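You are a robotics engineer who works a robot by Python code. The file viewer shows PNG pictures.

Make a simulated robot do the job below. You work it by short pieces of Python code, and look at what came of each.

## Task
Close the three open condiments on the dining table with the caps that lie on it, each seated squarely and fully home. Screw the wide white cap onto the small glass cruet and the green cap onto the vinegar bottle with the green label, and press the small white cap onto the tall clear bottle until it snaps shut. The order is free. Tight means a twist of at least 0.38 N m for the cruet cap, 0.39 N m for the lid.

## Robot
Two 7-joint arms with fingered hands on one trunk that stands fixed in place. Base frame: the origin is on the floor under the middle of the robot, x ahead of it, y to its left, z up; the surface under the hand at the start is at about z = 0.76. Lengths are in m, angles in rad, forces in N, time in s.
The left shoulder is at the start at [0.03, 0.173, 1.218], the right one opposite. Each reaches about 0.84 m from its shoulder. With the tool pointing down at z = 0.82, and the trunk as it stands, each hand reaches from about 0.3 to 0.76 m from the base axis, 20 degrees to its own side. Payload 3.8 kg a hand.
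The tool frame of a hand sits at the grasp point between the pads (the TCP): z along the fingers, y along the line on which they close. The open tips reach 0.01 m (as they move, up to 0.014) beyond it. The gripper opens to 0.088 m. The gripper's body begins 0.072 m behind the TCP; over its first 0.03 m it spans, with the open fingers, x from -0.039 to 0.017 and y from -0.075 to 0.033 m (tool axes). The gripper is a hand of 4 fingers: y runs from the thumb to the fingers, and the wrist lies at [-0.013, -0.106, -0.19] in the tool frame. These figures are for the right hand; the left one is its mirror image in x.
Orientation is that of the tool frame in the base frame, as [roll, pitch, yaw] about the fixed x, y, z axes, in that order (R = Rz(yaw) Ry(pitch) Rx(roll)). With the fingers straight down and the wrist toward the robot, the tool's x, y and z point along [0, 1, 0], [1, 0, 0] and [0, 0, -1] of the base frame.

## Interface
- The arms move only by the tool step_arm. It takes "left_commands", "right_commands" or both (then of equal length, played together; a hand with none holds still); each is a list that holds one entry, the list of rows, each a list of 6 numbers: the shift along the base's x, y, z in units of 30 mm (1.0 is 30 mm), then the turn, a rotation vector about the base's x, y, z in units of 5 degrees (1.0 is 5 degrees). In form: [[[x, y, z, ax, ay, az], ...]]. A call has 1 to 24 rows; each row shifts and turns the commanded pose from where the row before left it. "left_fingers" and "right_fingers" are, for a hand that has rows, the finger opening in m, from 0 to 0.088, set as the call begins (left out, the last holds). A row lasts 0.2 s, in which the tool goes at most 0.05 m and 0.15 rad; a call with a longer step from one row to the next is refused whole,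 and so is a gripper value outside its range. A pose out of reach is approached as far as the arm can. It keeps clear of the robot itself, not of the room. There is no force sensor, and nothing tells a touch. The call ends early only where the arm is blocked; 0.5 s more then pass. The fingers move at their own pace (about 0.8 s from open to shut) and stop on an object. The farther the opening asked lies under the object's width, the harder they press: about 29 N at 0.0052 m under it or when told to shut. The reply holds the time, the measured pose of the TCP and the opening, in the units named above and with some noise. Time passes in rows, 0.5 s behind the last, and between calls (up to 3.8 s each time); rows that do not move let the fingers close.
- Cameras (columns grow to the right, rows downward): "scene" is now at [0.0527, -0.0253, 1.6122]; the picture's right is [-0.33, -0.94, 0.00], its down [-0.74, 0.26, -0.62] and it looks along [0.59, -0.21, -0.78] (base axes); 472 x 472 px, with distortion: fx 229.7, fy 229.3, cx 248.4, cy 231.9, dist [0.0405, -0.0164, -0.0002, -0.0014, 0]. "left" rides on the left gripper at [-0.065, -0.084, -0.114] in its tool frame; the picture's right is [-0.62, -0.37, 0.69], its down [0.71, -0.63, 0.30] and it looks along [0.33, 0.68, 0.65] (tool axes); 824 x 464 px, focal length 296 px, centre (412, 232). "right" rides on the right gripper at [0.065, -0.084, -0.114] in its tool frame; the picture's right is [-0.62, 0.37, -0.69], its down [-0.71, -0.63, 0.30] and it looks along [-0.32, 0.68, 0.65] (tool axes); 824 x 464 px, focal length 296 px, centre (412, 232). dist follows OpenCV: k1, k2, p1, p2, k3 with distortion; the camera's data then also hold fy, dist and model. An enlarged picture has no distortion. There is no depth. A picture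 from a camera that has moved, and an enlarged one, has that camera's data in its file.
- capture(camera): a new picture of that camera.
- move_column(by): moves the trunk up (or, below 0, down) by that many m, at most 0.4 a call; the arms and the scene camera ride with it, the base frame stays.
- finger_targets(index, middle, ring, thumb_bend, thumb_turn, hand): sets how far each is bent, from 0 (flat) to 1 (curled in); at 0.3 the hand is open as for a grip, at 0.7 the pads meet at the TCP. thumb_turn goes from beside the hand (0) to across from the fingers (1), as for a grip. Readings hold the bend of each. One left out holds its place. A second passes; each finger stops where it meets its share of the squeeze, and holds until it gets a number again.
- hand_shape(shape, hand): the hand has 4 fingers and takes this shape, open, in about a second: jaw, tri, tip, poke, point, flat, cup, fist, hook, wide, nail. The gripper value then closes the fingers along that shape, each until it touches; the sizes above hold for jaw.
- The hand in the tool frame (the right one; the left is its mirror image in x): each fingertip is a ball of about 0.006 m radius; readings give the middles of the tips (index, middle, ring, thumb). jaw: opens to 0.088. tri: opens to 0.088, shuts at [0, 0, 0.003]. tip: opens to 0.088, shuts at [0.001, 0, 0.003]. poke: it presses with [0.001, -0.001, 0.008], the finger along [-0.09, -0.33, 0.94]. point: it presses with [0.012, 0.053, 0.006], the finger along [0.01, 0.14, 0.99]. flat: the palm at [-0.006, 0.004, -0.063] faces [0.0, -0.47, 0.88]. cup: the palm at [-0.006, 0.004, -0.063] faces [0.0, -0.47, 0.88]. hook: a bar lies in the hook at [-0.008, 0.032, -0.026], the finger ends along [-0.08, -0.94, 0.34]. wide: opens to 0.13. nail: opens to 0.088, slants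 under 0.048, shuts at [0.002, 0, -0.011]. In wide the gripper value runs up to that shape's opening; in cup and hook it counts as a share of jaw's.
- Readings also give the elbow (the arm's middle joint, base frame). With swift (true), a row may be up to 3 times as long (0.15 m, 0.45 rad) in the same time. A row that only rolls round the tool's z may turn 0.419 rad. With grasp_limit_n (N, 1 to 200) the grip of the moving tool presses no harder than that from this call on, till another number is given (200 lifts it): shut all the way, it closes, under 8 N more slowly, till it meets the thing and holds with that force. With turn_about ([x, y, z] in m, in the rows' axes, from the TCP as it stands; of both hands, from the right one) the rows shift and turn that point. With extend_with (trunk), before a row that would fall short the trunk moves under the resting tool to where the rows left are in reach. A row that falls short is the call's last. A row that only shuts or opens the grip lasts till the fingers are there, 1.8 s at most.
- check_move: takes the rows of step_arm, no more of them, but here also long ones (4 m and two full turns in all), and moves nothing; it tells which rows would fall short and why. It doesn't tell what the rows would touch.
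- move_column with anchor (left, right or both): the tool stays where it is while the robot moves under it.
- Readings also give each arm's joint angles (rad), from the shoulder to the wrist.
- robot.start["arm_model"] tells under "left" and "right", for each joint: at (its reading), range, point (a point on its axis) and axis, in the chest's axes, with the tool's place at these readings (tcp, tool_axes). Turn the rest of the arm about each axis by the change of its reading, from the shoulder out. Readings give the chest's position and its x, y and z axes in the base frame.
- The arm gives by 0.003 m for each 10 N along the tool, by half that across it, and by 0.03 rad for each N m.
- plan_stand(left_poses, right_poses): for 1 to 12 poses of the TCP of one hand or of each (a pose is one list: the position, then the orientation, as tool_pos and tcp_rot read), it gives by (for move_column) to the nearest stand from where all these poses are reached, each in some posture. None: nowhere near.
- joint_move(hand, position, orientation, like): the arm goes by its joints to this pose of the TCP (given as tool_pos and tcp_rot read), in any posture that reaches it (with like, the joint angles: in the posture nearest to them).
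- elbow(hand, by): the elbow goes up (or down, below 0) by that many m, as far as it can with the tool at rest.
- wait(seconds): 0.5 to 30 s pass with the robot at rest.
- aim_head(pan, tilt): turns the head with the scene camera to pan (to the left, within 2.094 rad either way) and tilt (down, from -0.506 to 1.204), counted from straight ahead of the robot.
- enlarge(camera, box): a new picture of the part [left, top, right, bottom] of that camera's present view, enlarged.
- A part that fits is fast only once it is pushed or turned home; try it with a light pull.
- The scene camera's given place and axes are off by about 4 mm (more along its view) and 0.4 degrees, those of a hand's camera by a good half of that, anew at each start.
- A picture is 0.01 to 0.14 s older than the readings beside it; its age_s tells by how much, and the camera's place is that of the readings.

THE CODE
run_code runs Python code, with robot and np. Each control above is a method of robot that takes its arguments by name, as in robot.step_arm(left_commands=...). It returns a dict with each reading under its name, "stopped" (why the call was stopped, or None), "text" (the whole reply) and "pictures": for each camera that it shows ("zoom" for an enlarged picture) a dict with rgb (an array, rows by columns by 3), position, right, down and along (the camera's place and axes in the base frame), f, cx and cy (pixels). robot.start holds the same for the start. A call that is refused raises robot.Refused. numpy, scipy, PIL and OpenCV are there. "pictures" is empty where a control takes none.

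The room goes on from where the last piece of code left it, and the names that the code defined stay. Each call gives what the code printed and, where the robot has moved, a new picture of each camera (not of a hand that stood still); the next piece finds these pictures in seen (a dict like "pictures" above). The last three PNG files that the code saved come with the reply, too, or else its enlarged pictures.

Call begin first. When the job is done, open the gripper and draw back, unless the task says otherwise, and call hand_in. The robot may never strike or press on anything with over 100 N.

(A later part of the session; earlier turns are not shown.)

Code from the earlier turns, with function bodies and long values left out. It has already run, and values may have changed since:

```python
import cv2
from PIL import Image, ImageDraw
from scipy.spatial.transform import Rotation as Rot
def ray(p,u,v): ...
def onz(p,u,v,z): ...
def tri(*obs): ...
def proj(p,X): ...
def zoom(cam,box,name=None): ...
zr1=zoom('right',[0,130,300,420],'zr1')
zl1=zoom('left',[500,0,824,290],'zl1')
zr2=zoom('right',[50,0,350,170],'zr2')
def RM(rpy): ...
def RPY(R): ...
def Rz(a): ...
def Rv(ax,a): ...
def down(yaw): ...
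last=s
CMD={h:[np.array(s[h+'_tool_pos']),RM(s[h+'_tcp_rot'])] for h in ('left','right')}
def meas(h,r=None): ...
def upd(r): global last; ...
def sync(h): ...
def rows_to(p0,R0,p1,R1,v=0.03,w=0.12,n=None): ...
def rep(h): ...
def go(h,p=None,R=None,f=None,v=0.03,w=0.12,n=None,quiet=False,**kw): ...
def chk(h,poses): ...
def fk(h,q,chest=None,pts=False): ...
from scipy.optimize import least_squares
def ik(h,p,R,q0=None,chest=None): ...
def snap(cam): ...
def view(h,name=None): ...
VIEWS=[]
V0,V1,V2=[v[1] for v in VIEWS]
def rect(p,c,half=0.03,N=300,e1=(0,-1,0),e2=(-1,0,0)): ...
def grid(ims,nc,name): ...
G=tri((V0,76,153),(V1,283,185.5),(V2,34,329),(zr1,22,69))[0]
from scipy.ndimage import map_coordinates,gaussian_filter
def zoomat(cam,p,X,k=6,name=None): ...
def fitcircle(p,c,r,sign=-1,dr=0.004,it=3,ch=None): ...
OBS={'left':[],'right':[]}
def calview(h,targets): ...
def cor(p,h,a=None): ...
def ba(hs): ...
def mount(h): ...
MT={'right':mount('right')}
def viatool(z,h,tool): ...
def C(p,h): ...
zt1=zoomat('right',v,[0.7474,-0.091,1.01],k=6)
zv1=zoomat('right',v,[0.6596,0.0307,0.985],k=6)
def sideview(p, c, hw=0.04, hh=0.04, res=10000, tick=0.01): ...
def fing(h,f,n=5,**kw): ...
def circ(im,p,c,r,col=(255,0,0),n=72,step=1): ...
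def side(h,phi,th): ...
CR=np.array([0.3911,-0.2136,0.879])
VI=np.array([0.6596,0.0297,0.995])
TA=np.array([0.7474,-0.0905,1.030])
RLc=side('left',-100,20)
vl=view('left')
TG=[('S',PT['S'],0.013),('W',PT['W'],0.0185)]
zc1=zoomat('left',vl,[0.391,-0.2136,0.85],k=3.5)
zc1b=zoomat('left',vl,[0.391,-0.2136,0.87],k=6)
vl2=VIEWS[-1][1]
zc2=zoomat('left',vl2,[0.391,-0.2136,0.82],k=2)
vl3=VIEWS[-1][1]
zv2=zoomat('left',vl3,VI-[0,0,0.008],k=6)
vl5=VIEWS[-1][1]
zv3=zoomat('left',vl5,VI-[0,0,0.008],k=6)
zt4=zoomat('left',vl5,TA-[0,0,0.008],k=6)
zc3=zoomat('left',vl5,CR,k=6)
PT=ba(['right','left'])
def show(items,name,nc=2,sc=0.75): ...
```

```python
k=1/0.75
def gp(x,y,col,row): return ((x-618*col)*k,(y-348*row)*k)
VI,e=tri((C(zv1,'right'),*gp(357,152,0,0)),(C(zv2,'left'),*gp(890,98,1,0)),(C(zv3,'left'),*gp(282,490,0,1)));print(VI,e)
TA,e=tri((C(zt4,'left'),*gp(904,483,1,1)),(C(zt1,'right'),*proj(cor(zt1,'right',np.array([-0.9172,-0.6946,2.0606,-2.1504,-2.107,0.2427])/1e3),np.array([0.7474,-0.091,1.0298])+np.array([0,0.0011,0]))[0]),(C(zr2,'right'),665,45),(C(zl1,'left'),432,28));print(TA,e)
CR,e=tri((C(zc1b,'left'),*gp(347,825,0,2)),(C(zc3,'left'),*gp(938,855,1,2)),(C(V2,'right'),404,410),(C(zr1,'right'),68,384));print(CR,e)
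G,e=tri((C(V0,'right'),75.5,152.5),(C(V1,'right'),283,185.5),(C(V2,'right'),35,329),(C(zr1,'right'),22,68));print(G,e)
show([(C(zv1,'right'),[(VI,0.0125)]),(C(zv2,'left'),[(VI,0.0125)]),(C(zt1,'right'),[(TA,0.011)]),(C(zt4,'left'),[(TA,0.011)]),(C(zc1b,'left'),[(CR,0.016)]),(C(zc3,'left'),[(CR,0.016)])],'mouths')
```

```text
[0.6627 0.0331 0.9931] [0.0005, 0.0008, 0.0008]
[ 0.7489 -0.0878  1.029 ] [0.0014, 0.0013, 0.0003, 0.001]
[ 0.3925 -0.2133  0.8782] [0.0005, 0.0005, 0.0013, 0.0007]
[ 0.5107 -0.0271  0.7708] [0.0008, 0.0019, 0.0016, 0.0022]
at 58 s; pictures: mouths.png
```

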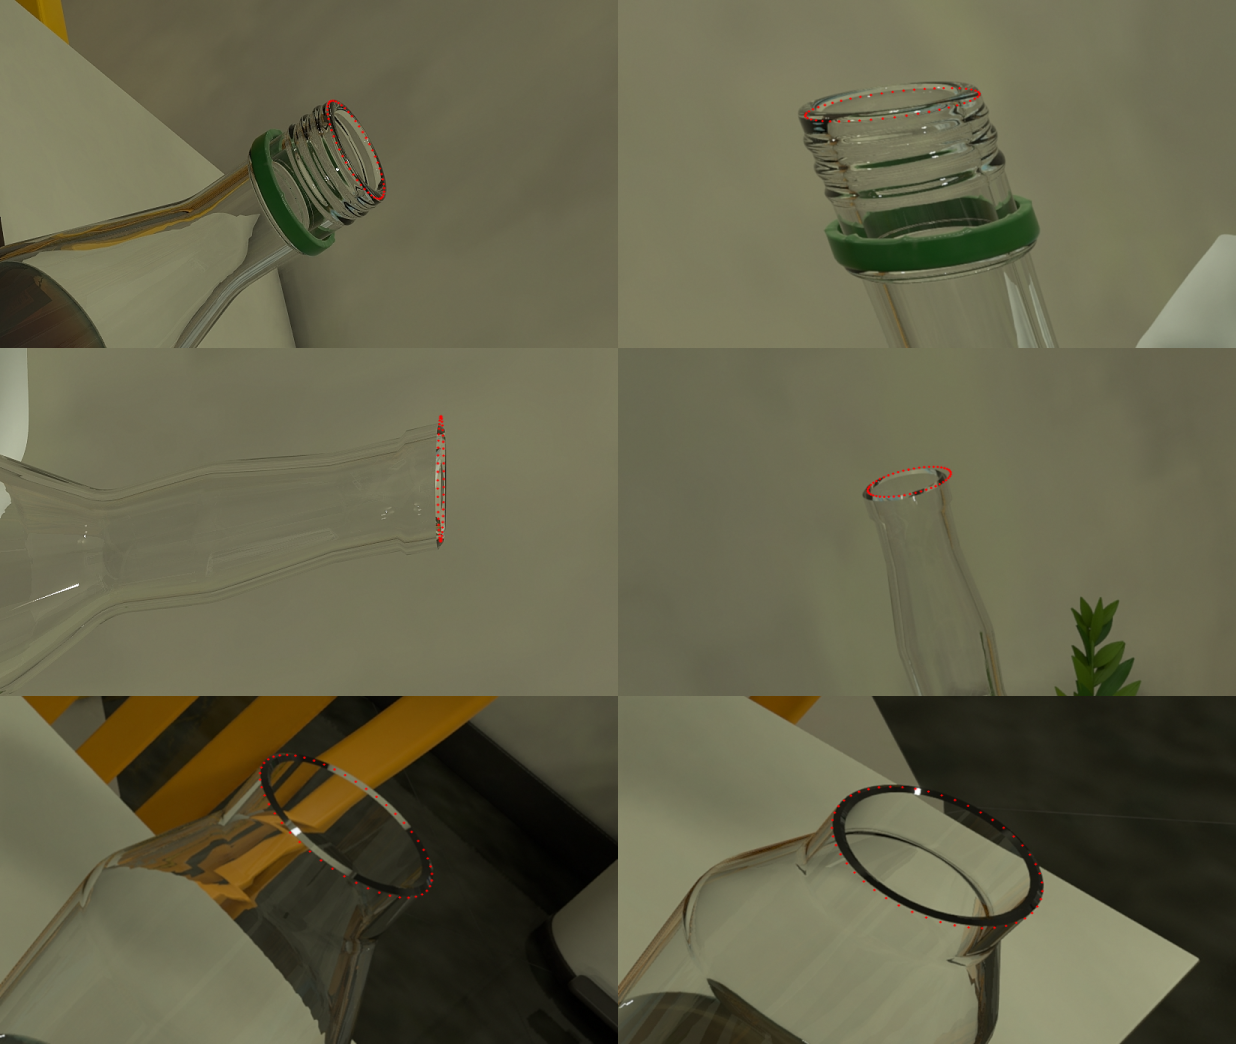

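```python
W=PT['W'];S=PT['S']
go('left',[0.44,-0.08,0.88],side('left',-85,20),quiet=True)
go('right',[0.53,-0.23,0.95],down(100),f=0.056,quiet=True)
go('right',[W[0],W[1],0.81],down(100))
upd(robot.wait(seconds=0.5));rep('right')
def look(h,X,k=6,name=None):
    v=snap(h);return C(zoomat(h,v,X,k=k,name=name),h)
def tips(h):
    p,R=meas(h);return p+np.array(last[h+'_fingertips'])@R.T
print(tips('right'))
a=look('right',W,4);b=look('left',W+[0,0,0.015],4)
c,r_,e,n=fitcircle(a,W,0.0185);print(c,r_,e)
def mark(p,pts,r=0.006,col=(0,255,255)):
    im=p['rgb'].copy()
    for X in np.atleast_2d(pts):
        u=proj(p,X)[0];d=(X-p['position'])@p['along'];cv2.circle(im,(int(u[0]),int(u[1])),max(1,int(r*p['f']/d)),col,1)
    return dict(p,rgb=im)
show([(mark(a,tips('right')),[(W,0.0185)]),(mark(b,tips('right')),[(W,0.0185)])],'g')
```

```text
right pos [ 0.5291 -0.2208  0.8062] err mm [-0.2 -0.7 -3.8] rot err mrad [-0.1 -3.1 -2.9] gap 0.054 q [0.733, 1.613, 0.956, 0.857, -0.859, 1.201, -1.817]
right pos [ 0.529  -0.2208  0.8064] err mm [-0.3 -0.7 -3.6] rot err mrad [-2.  -3.4 -2.9] gap 0.054 q [0.735, 1.613, 0.956, 0.86, -0.86, 1.199, -1.815]
[[ 0.5155 -0.1886  0.8029]
 [ 0.5302 -0.1862  0.8021]
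 [ 0.5503 -0.2235  0.8521]
 [ 0.5346 -0.2546  0.8043]]
[ 0.5312 -0.2206  0.772 ] 0.018573943933014512 0.06416549404089644
at 64 s; pictures: scene, right, left, g.png
```

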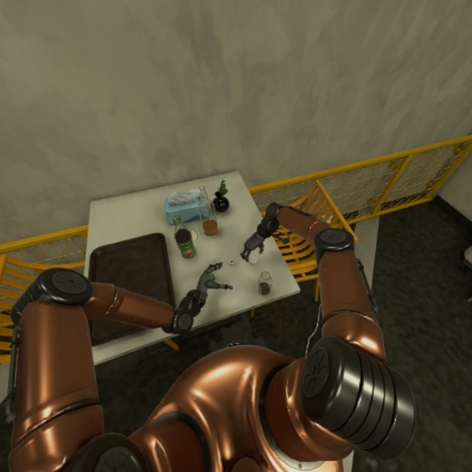

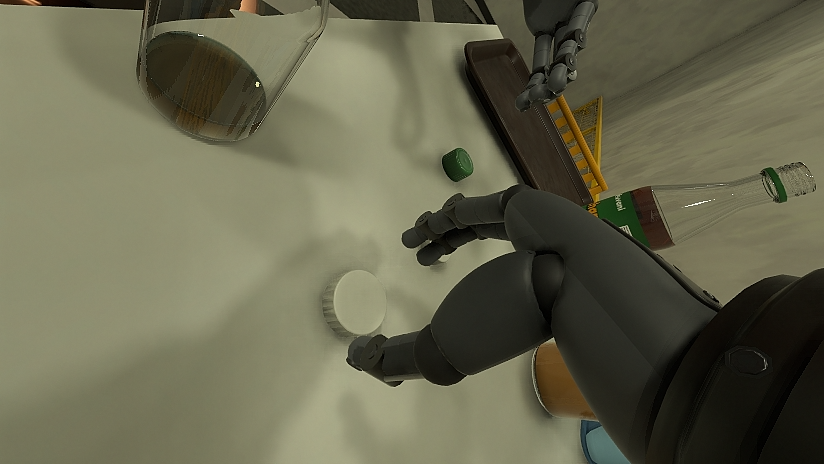

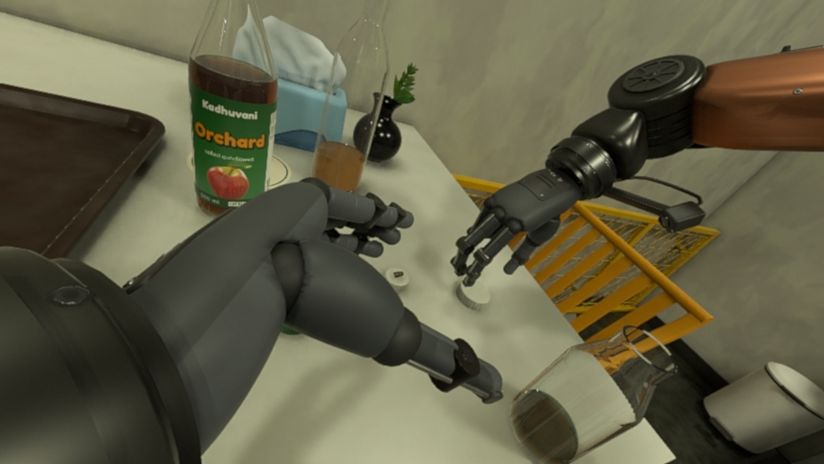

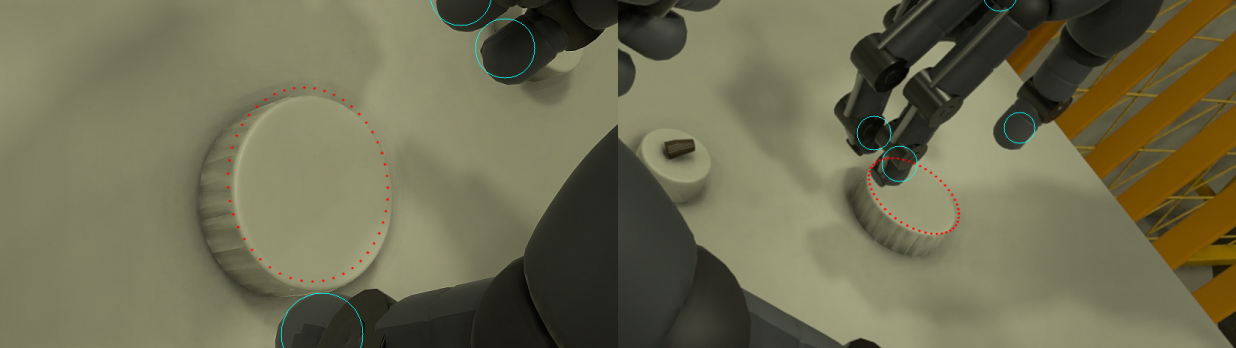

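```python
print(last['chest position'])
def shift(h,d,**kw): return go(h,CMD[h][0]+np.array(d),**kw)
def settle(h,t=0.5): upd(robot.wait(seconds=t));rep(h)
shift('right',[0.0015,0,-0.02],v=0.008);settle('right')
a=look('right',W,4);c,r_,e,n=fitcircle(a,W,0.0185);print(c,r_,e)
shift('right',[0,0,-0.008],v=0.004);settle('right')
a=look('right',W,4);b=look('left',W+[0,0,0.005],6)
c,r_,e,n=fitcircle(a,W,0.0185);print(c,r_,e)
print(tips('right'))
show([(mark(a,tips('right')),[(W,0.0185)]),(mark(b,tips('right')),[(W,0.0185)])],'g',nc=1,sc=1)
```

```text
[0.0002, -0.0001, 1.2205]
right pos [ 0.5326 -0.2204  0.7886] err mm [ 1.8 -0.3 -1.4] rot err mrad [-0.1 -3.1 -2.9] gap 0.054 q [0.703, 1.665, 0.953, 0.756, -0.853, 1.216, -1.869]
right pos [ 0.5325 -0.2205  0.7888] err mm [ 1.7 -0.4 -1.2] rot err mrad [-2.  -3.4 -2.9] gap 0.054 q [0.703, 1.663, 0.953, 0.757, -0.855, 1.215, -1.869]
[ 0.5299 -0.2207  0.772 ] 0.018551862560867733 0.09073632969748731
right pos [ 0.5301 -0.2203  0.7812] err mm [-0.7 -0.2 -0.8] rot err mrad [-2.  -3.4 -2.9] gap 0.054 q [0.698, 1.681, 0.951, 0.731, -0.853, 1.215, -1.885]
right pos [ 0.5301 -0.2199  0.7812] err mm [-0.7  0.2 -0.8] rot err mrad [-2.  -3.4 -2.9] gap 0.054 q [0.698, 1.681, 0.949, 0.731, -0.853, 1.215, -1.885]
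[ 0.5282 -0.2199  0.772 ] 0.0184329454356575 0.1043623602222099
[[ 0.5166 -0.1877  0.7777]
 [ 0.5313 -0.1853  0.7769]
 [ 0.5514 -0.2226  0.8269]
 [ 0.5357 -0.2537  0.7791]]
at 66 s; pictures: scene, right, g.png
```

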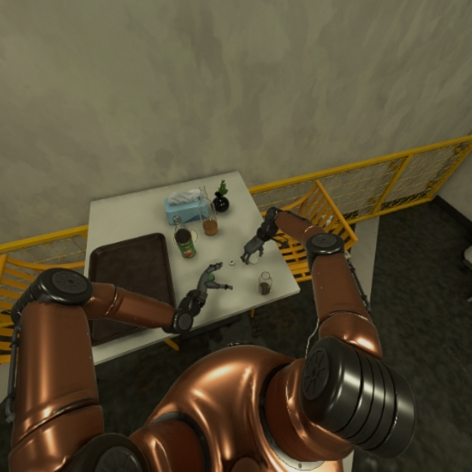

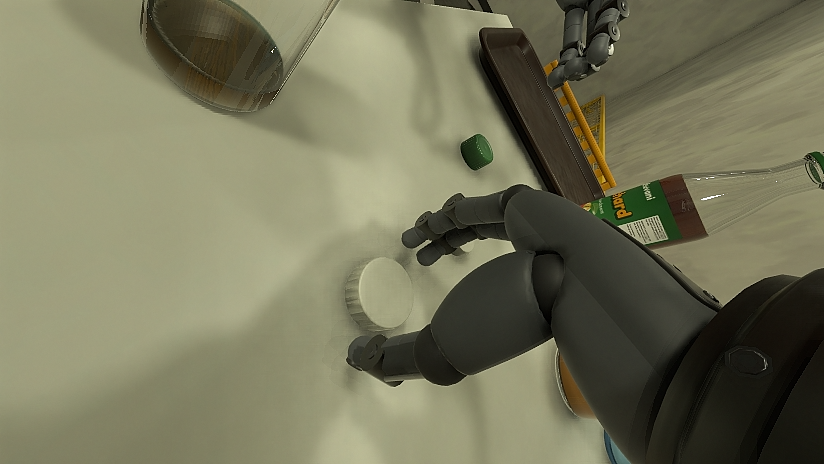

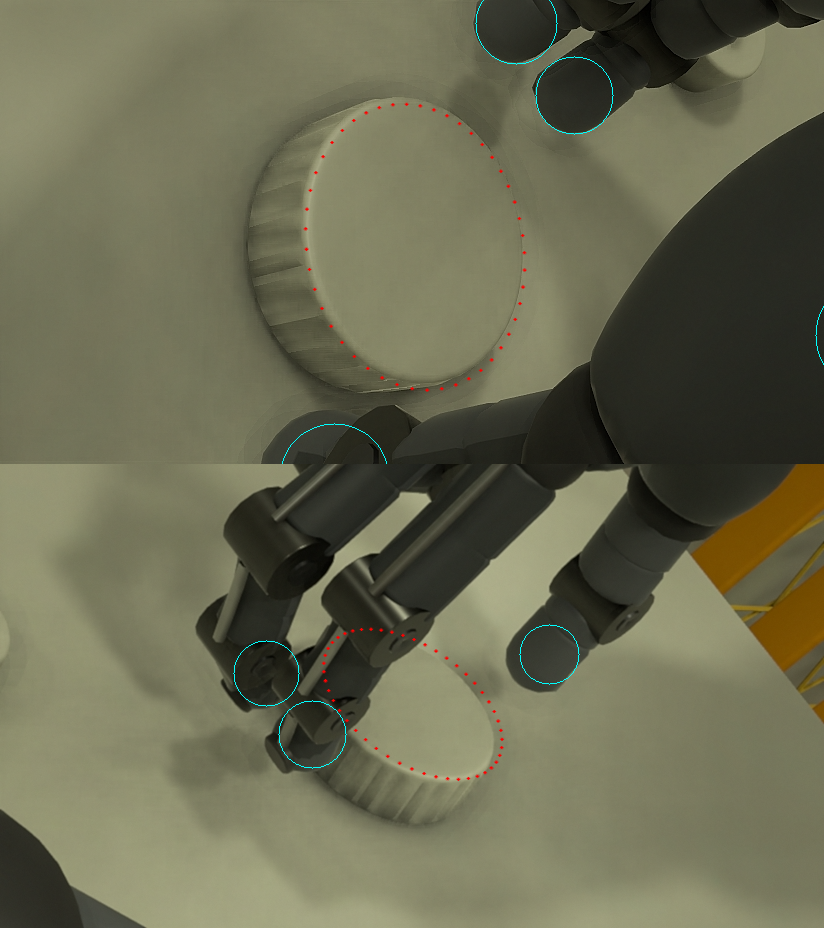

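```python
MT['left']=mount('left');MT['right']=mount('right')
def rawzoom(h,X,k=5,tool=None):
    # zoomed picture whose pose is set from the commanded tool pose and the calibrated mount
    v=snap(h);z=zoomat(h,v,X,k=k);return C(viatool(z,h,tool or CMD[h]),h)
z0=rawzoom('right',W,4);u0=None
box=[300,240,480,341]
def zbox(h,box,tool=None): return C(viatool(zoom(h,box),h,tool or CMD[h]),h)
for zc in (0.779,0.776,0.774,0.772,0.7705,0.769):
    go('right',[W[0]+0.0003,W[1]+0.0003,zc],quiet=True,v=0.003);upd(robot.wait(seconds=0.5))
    a=zbox('right',box);c,r_,e,n=fitcircle(a,W,0.0185,dr=0.003)
    print(zc,meas('right')[0],'cap',c,round(r_*2e3,2),round(e,2),last['right_bend'],np.array(last['right_fingertips'])[[0,1,3],2])
b=look('left',W+[0,0,0.005],6)
show([(mark(a,tips('right')),[(c,r_)]),(b,[])],'g',nc=1,sc=1)
```

```text
0.779 [ 0.5285 -0.2195  0.7786] cap [ 0.5317 -0.2202  0.772 ] 37.42 0.13 [0.45, 0.45, 0.95, 0.46, 0.99] [0.0034 0.0042 0.0022]
0.776 [ 0.5273 -0.2201  0.7744] cap [ 0.5317 -0.2196  0.772 ] 37.59 0.12 [0.45, 0.45, 0.95, 0.46, 0.99] [0.0034 0.0042 0.0022]
0.774 [ 0.5295 -0.2191  0.7725] cap [ 0.5312 -0.2199  0.772 ] 37.69 0.14 [0.45, 0.45, 0.95, 0.46, 0.99] [0.0034 0.0042 0.0022]
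0.772 [ 0.5286 -0.2208  0.7713] cap [ 0.531  -0.2193  0.772 ] 37.54 0.15 [0.45, 0.45, 0.95, 0.46, 0.99] [0.0034 0.0042 0.0022]
0.7705 [ 0.5303 -0.2196  0.7699] cap [ 0.5306 -0.2197  0.772 ] 37.44 0.15 [0.45, 0.45, 0.95, 0.46, 0.99] [0.0034 0.0023 0.0022]
0.769 [ 0.5293 -0.2211  0.7691] cap [ 0.53   -0.2197  0.772 ] 37.04 0.13 [0.45, 0.44, 0.95, 0.46, 0.99] [0.0034 0.0023 0.0022]
at 72 s; pictures: scene, right, g.png
```

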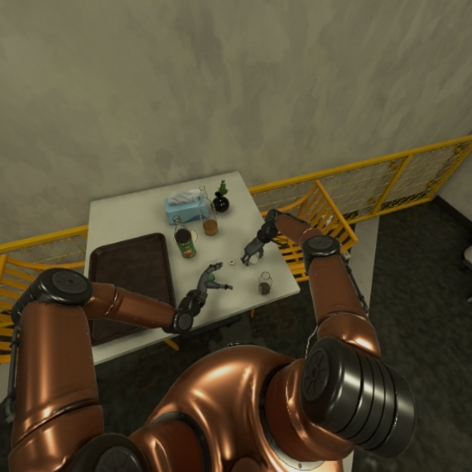

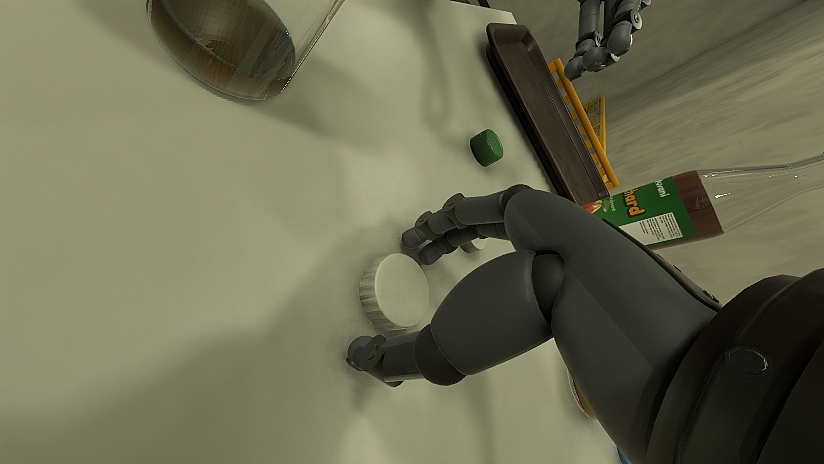

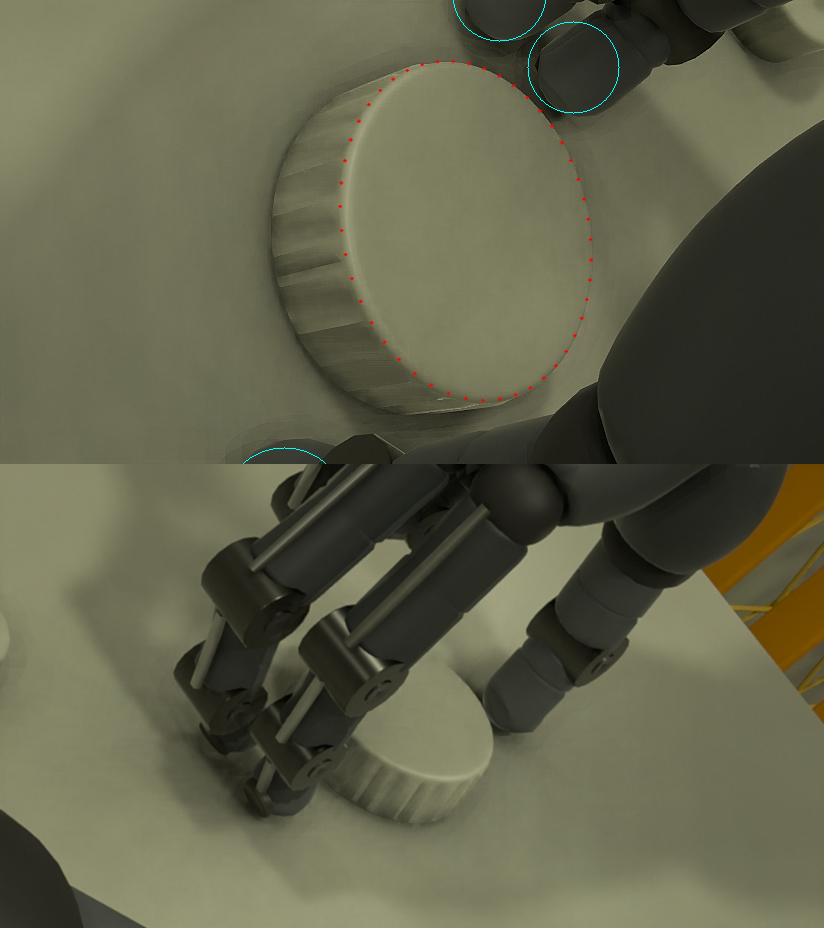

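```python
go('right',[W[0]+0.001,W[1]+0.0003,0.7718],quiet=True,v=0.003)
fing('right',0.042,4)
fing('right',0.0,6,grasp_limit_n=7)
a=zbox('right',box)
fing('right',0.0,5,grasp_limit_n=15)
shift('right',[0,0,0.04],v=0.008);settle('right');print(last['right_fingertips'])
a2=zbox('right',box)
b=look('left',meas('right')[0],6)
show([(a,[]),(a2,[]),(b,[])],'g',nc=2,sc=0.75)
```

```text
right ask 0.042 gap 0.0418 [[0.0065, 0.0266, 0.0028], [-0.0065, 0.0275, 0.0041], [-0.021, -0.0061, -0.0463], [0.0, -0.0281, 0.0019]] [0.51, 0.51, 0.95, 0.5, 1.0]
right ask 0.0 gap 0.0301 [[0.0078, 0.0199, 0.0026], [-0.0068, 0.0214, 0.0039], [-0.021, -0.006, -0.0536], [-0.0001, -0.0226, 0.0021]] [0.57, 0.57, 1.0, 0.55, 1.0]
right ask 0.0 gap 0.0281 [[0.0078, 0.0199, 0.0026], [-0.0072, 0.0202, 0.0031], [-0.0208, -0.0033, -0.0548], [-0.0002, -0.0216, 0.0034]] [0.58, 0.57, 1.0, 0.56, 1.0]
right pos [ 0.5308 -0.2203  0.8101] err mm [ 0.5 -0.5 -1.7] rot err mrad [-2.  -3.4 -2.9] gap 0.0281 q [0.728, 1.597, 0.941, 0.859, -0.836, 1.201, -1.819]
right pos [ 0.5309 -0.22    0.8099] err mm [ 0.6 -0.2 -1.9] rot err mrad [-2.  -3.4 -2.9] gap 0.0279 q [0.728, 1.599, 0.941, 0.857, -0.836, 1.201, -1.82]
[[0.0078, 0.0199, 0.0026], [-0.0073, 0.0209, 0.0028], [-0.0208, -0.0033, -0.0548], [0.001, -0.0221, 0.0029]]
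at 80 s; pictures: scene, right, g.png
```

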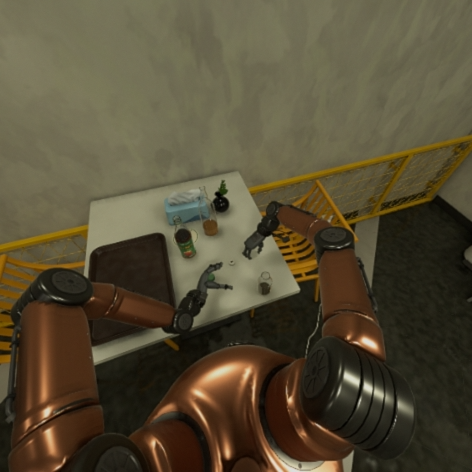

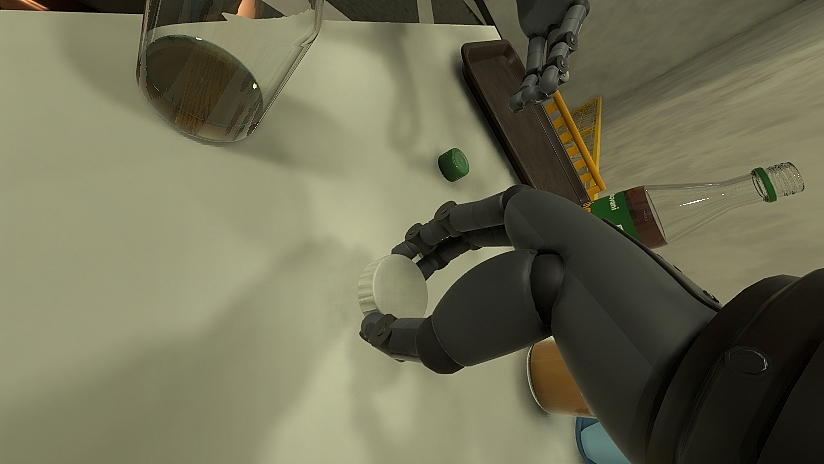

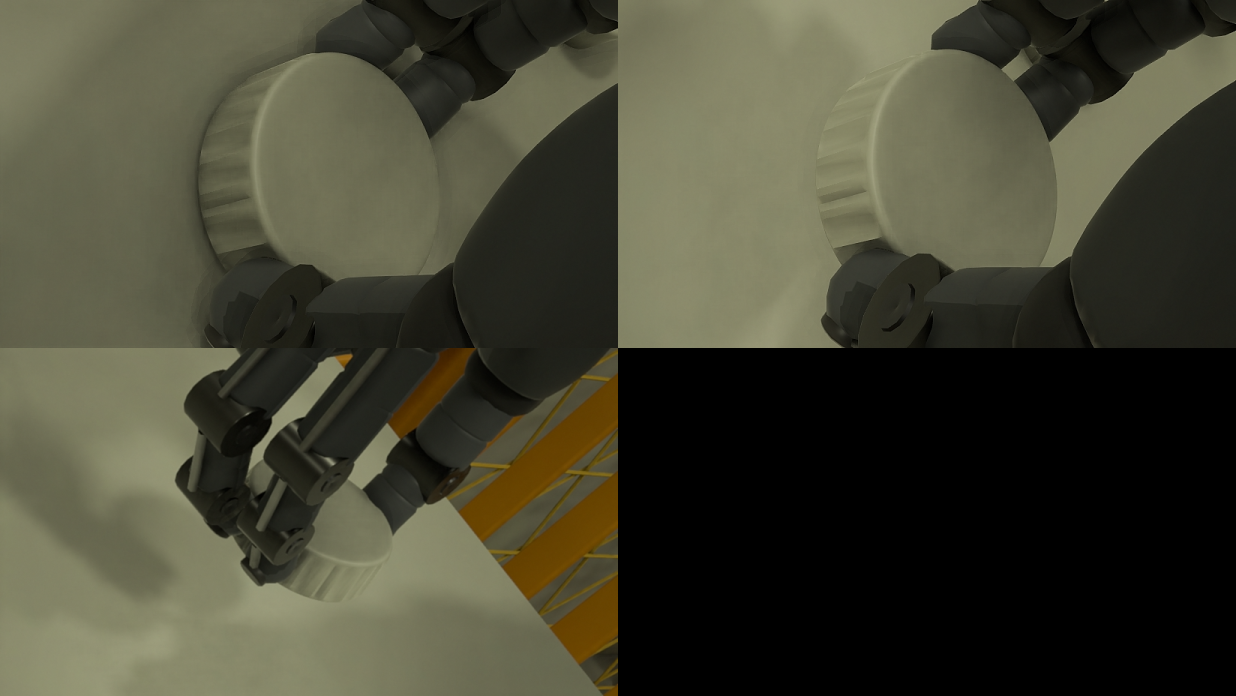

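```python
ID=[np.zeros(3),np.eye(3)]
def toolzoom(h,box): return zbox(h,box,ID)
def fitcap(p,c,r,n=(0,0,1),sign=-1,dr=0.003,it=4,ch=None,fixr=True,tilt=True,mask=None):
    # 3D circle of known radius; returns centre, normal
    g=p['rgb'].astype(float).mean(2) if ch is None else ch(p['rgb'].astype(float))
    g=gaussian_filter(g,1.0);x=np.r_[c,0,0].astype(float);th=np.linspace(0,2*np.pi,180,endpoint=False)
    def B(x): return Rot.from_rotvec([x[3],x[4],0]).as_matrix()
    for k in range(it):
        rr=np.linspace(r-dr,r+dr,81)
        X=x[:3]+np.stack([np.outer(np.cos(th),rr),np.outer(np.sin(th),rr),np.zeros((180,81))],-1)@B(x).T
        uv=proj(p,X.reshape(-1,3))
        I=map_coordinates(g,[uv[:,1]-.5,uv[:,0]-.5],order=1,cval=np.nan).reshape(180,81)
        D=sign*np.gradient(I,axis=1);ok=~np.isnan(D).any(1);j=np.argmax(np.nan_to_num(D),1)
        U=uv.reshape(180,81,2)[np.arange(180),j]
        if mask is not None: ok&=mask(U)
        U=U[ok];ds=np.array([ray(p,*u)[1] for u in U]);o=p['position']
        def f(x):
            nn=B(x)[:,2];P=o+ds*(((x[:3]-o)@nn)/(ds@nn))[:,None]
            return np.r_[(np.linalg.norm(P-x[:3],axis=1)-r)*1e3,x[3:]*(0.5 if tilt else 1e3)]
        s_=least_squares(f,x,loss='cauchy',f_scale=0.1,x_scale=[1e-3]*3+[.02]*2);x=s_.x;dr=max(dr/2,0.0007)
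    return x[:3],np.degrees(x[3:]),float(np.median(abs(s_.fun)))
go('right',[0.52,-0.23,0.93],quiet=True)
a=toolzoom('right',box)
print(fitcap(a,[0,0,0],0.01858));cW,_,_=fitcap(a,[0,0,0],0.01858,tilt=False);print(cW)
RLc=side('left',-100,20);pL=np.r_[CR[:2],0.812]
go('left',pL-RLc[:,2]*0.11+[0,0,0.02],RLc,quiet=True)
go('left',pL-RLc[:,2]*0.06,RLc,v=0.015);settle('left')
show([(mark(a,np.array(last['right_fingertips'])),[(cW,0.01858)])],'g',nc=1,sc=1)
print(tips('left'))
```

```text
(array([-0.0006, -0.0001, -0.0017]), array([-0.2472,  0.4793]), 0.15354736873994002)
[-0.0006  0.0001 -0.0015]
left pos [ 0.4009 -0.1582  0.8316] err mm [-1.3 -0.4 -0.9] rot err mrad [1.3 3.5 0.8] gap 0.0876 q [0.211, 1.684, 0.215, 1.667, -0.991, -0.895, 0.808]
left pos [ 0.4008 -0.1577  0.8316] err mm [-1.4  0.1 -0.9] rot err mrad [1.3 3.5 0.8] gap 0.0876 q [0.211, 1.682, 0.215, 1.669, -0.991, -0.895, 0.806]
[[ 0.4488 -0.1699  0.8357]
 [ 0.4508 -0.1657  0.8225]
 [ 0.4514 -0.1585  0.8105]
 [ 0.3512 -0.1508  0.8308]]
at 84 s; pictures: scene, right, left, g.png
```

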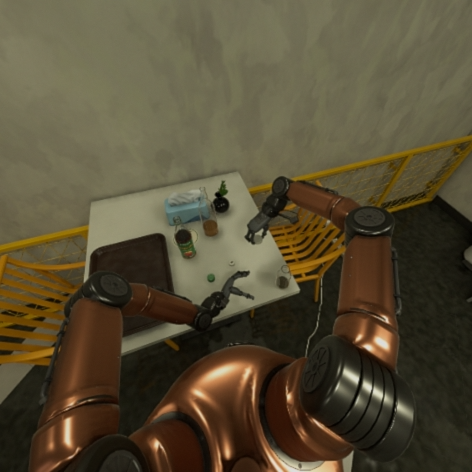

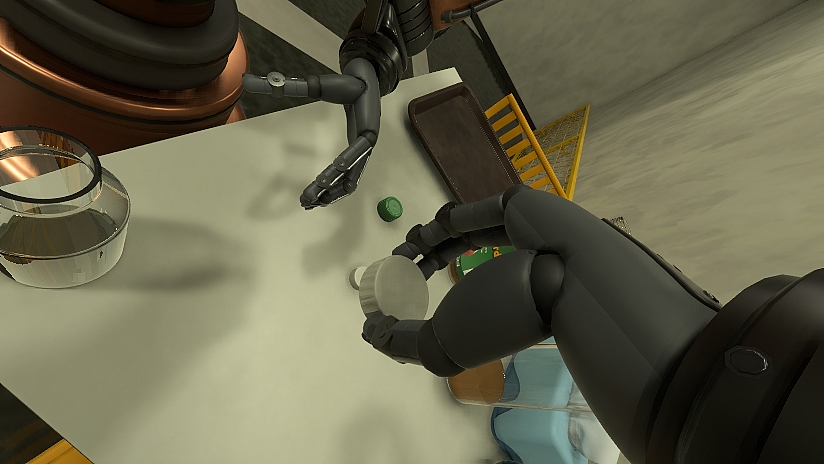

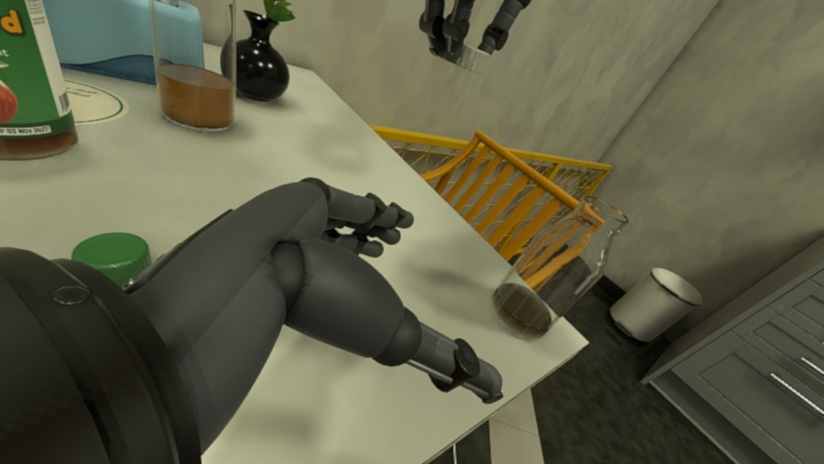

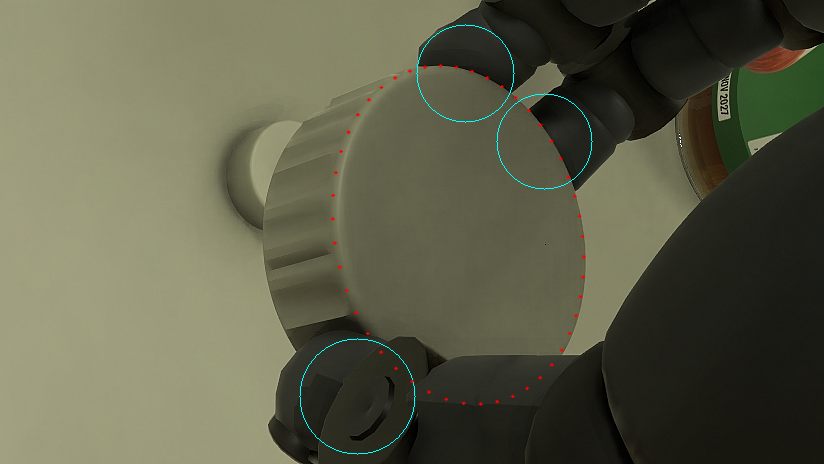

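```python
upd(robot.wait(seconds=1.0))
vr=C(snap('right'),'right');vl=C(snap('left'),'left')
CR0=CR.copy()
X,e=tri((vr,42,166),(vl,604,210));print(X,e,X-CR0)
a=look('right',X,3);b=look('left',X,5)
show([(a,[(X,0.016)]),(b,[(X,0.016)])],'g',nc=1,sc=1)
zs=zoom('scene',[155,170,315,330],'sc')
```

```text
[ 0.3957 -0.294   0.8774] [0.0003, 0.0003] [ 0.0032 -0.0807 -0.0008]
at 85 s; pictures: scene, g.png, sc.png
```

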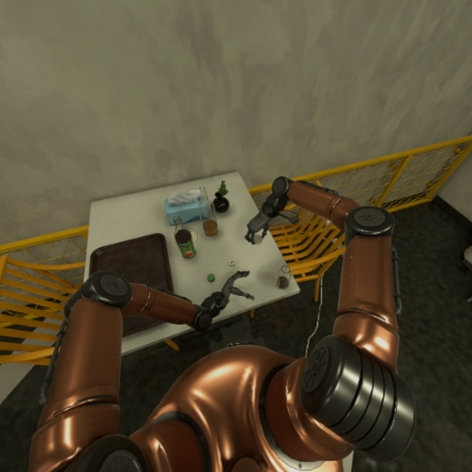

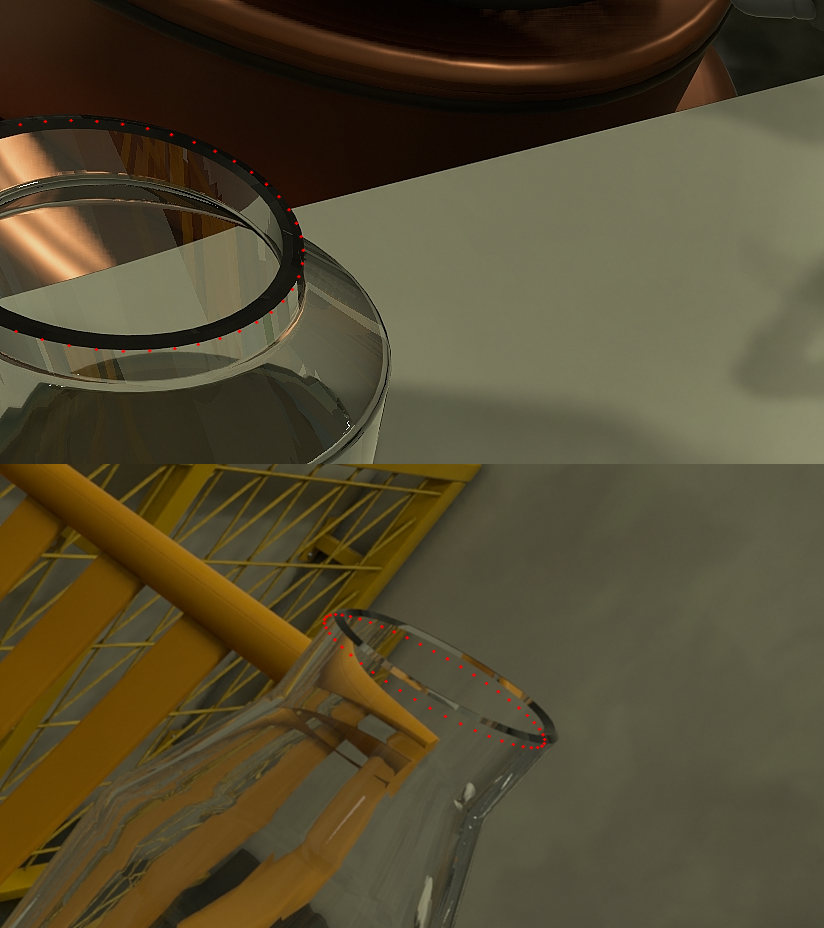

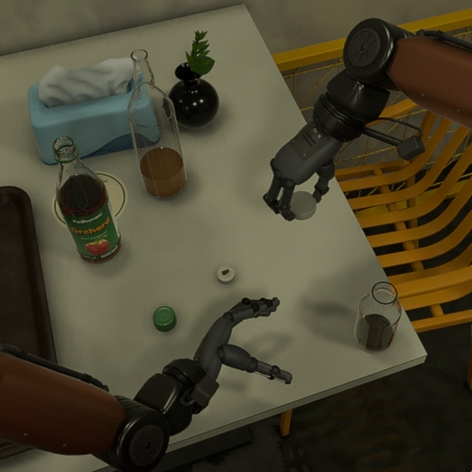

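```python
CR=np.array([0.3957,-0.2945,0.8785]);pL=np.r_[CR[:2],0.812]
chk('left',[(pL-RLc[:,2]*0.06,RLc),(pL,RLc)])
go('left',pL-RLc[:,2]*0.05,RLc,v=0.015);settle('left')
vr=C(snap('right'),'right');vl=C(snap('left'),'left')
print(tips('left'))
show([(mark(vr,tips('left')),[(CR,0.016),(np.r_[CR[:2],0.7605],0.027)]),(vl,[(CR,0.016),(np.r_[CR[:2],0.7605],0.027)])],'g',nc=1,sc=1)
```

```text
every row is in reach
left fingertips at the last pose, as now bent (base frame): [[0.443, -0.306, 0.816], [0.444, -0.302, 0.803], [0.446, -0.295, 0.791], [0.346, -0.286, 0.812]]
left pos [ 0.4027 -0.2481  0.828 ] err mm [-1.2  0.1 -1.1] rot err mrad [1.3 3.5 0.8] gap 0.0876 q [0.047, 1.82, 0.33, 1.484, -0.834, -0.822, 0.749]
left pos [ 0.4027 -0.2477  0.8281] err mm [-1.2  0.5 -1. ] rot err mrad [1.3 3.5 0.8] gap 0.0876 q [0.049, 1.819, 0.33, 1.485, -0.834, -0.822, 0.749]
[[ 0.4507 -0.2599  0.8322]
 [ 0.4527 -0.2557  0.819 ]
 [ 0.4533 -0.2485  0.807 ]
 [ 0.3531 -0.2408  0.8273]]
at 87 s; pictures: scene, left, g.png
```

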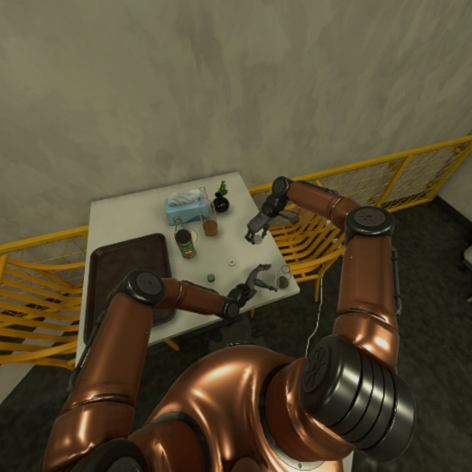

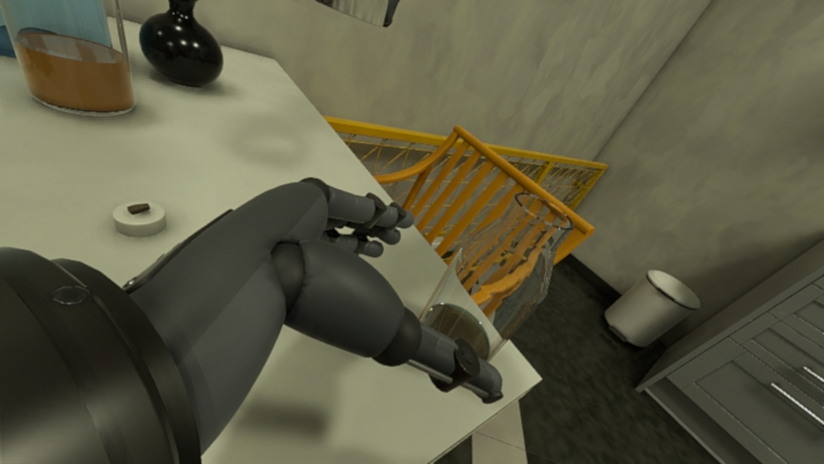

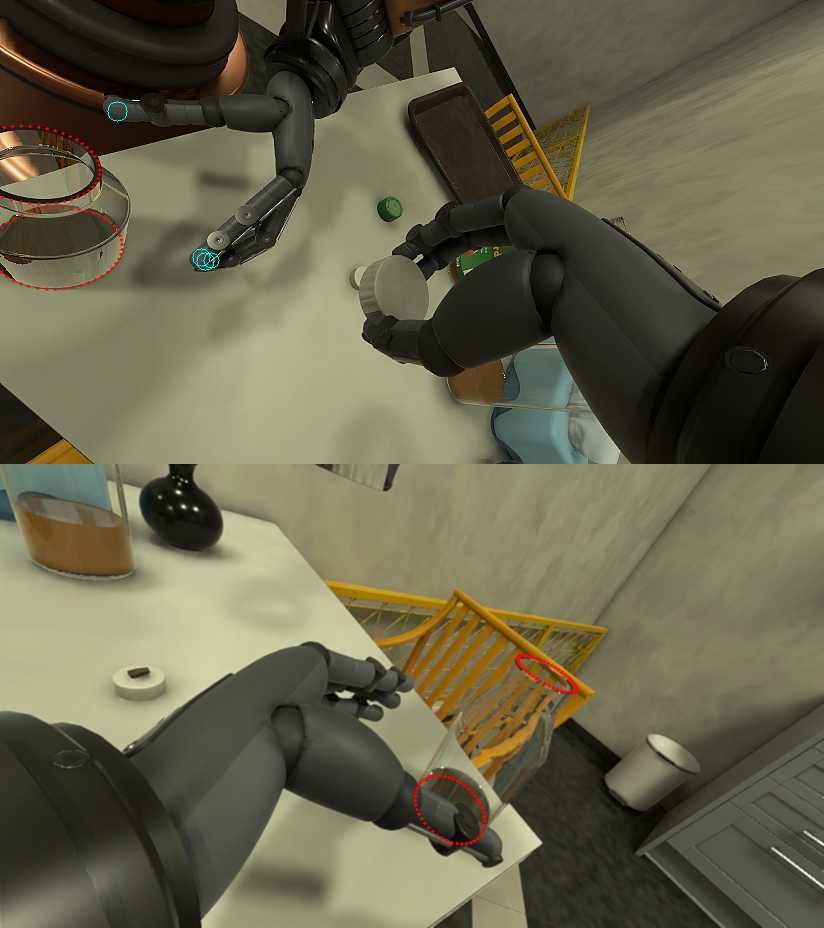

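```python
hd=RLc[:,2]*[1,1,0];hd/=np.linalg.norm(hd)
go('left',pL+hd*0.002+[0.0005,0,0],RLc,v=0.01);settle('left')
fing('left',0.066,4)
Lbox=[440,120,640,233]
a0=zbox('left',[400,150,660,296])
fing('left',0.0,7,grasp_limit_n=6)
fing('left',0.0,4,grasp_limit_n=15)
a1=zbox('left',[400,150,660,296])
vr=C(snap('right'),'right')
b=look('right',CR-[0,0,0.04],2)
show([(a0,[(CR,0.016)]),(a1,[(CR,0.016)]),(mark(b,tips('left')),[(CR,0.016),(np.r_[CR[:2],0.7605],0.027)])],'g',nc=2)
```

```text
left pos [ 0.3955 -0.2959  0.8124] err mm [-0.4  0.6  0.4] rot err mrad [1.3 3.5 0.8] gap 0.0876 q [-0.049, 1.941, 0.382, 1.311, -0.794, -0.78, 0.749]
left pos [ 0.3956 -0.2957  0.812 ] err mm [-0.3  0.8  0. ] rot err mrad [1.3 3.5 0.8] gap 0.0876 q [-0.049, 1.941, 0.382, 1.309, -0.794, -0.78, 0.75]
left ask 0.066 gap 0.0657 [[-0.0057, 0.0397, 0.0026], [0.0093, 0.0383, 0.0032], [0.0227, 0.0408, -0.0002], [0.0002, -0.0399, 0.0028]] [0.4, 0.41, 0.4, 0.4, 0.99]
left ask 0.0 gap 0.0475 [[-0.0053, 0.0291, 0.0031], [0.0092, 0.0315, 0.0029], [0.0229, 0.0311, 0.0002], [0.0007, -0.0303, 0.0031]] [0.49, 0.47, 0.48, 0.49, 1.0]
left ask 0.0 gap 0.045 [[-0.005, 0.0278, 0.0029], [0.009, 0.0304, 0.0026], [0.0232, 0.0302, -0.0006], [0.0, -0.0292, 0.0021]] [0.49, 0.48, 0.48, 0.51, 1.0]
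at 94 s; pictures: scene, left, g.png
```

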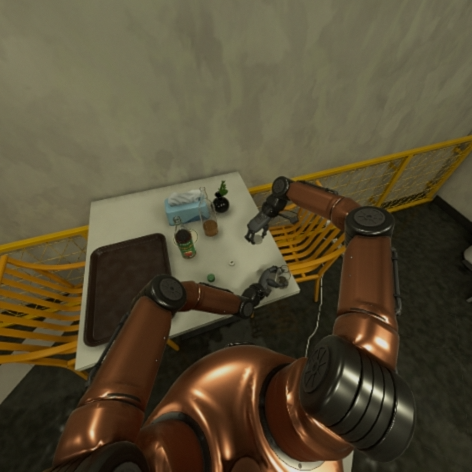

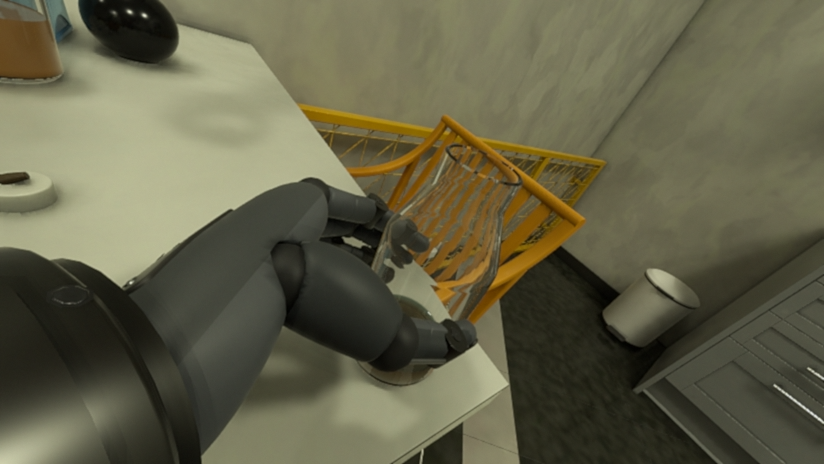

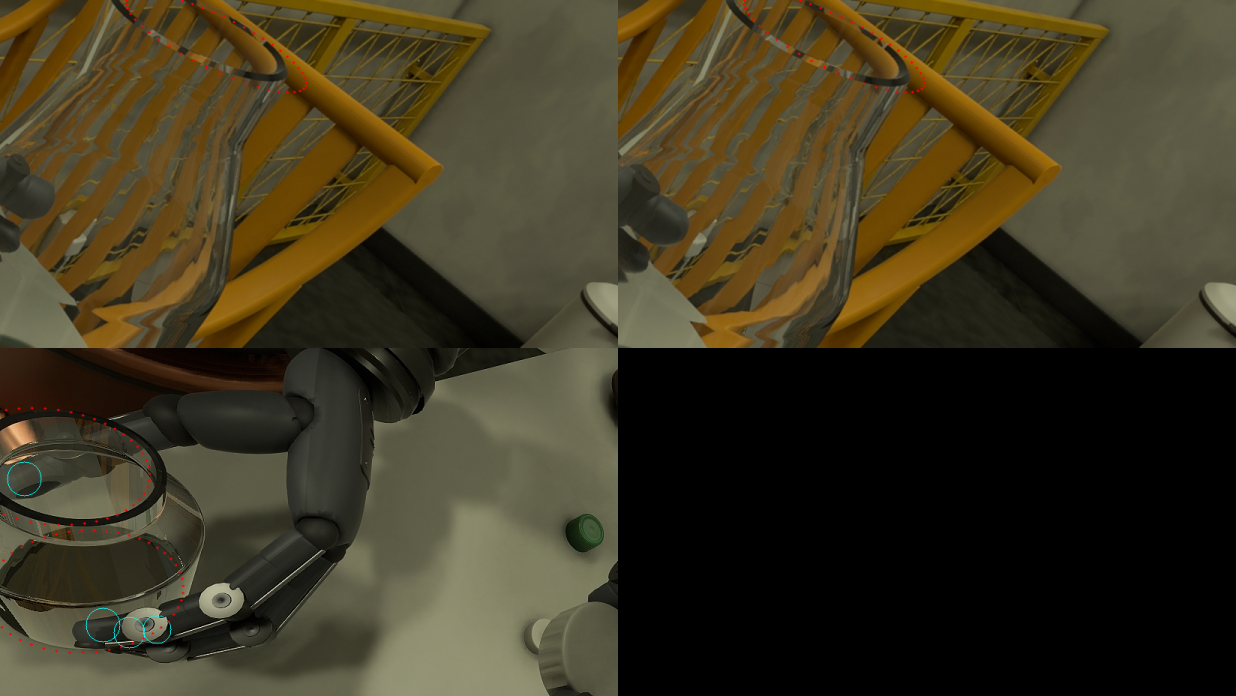

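```python
shift('left',[0,0,0.005],v=0.0025,quiet=True)
shift('left',[0.002,0.044,0],v=0.006,quiet=True)
shift('left',[0,0,-0.0055],v=0.002);settle('left')
CR=CR+[0.002,0.044,0]
a=look('left',CR,5);b=look('right',CR,3)
show([(a,[(CR,0.016)]),(b,[(CR,0.016),(np.r_[CR[:2],0.7605],0.027)])],'g',nc=1,sc=1)
print(last['left_fingertips'])
```

```text
left pos [ 0.3975 -0.2515  0.812 ] err mm [-0.4  1.   0.5] rot err mrad [1.  1.8 0.5] gap 0.0452 q [0.033, 1.873, 0.314, 1.422, -0.852, -0.833, 0.773]
left pos [ 0.3974 -0.2515  0.8119] err mm [-0.5  1.   0.4] rot err mrad [1.  1.8 0.5] gap 0.0452 q [0.033, 1.873, 0.314, 1.422, -0.852, -0.833, 0.773]
[[-0.005, 0.0278, 0.0029], [0.009, 0.0304, 0.0026], [0.024, 0.0302, -0.0002], [0.0, -0.0292, 0.0021]]
at 98 s; pictures: scene, left, g.png
```

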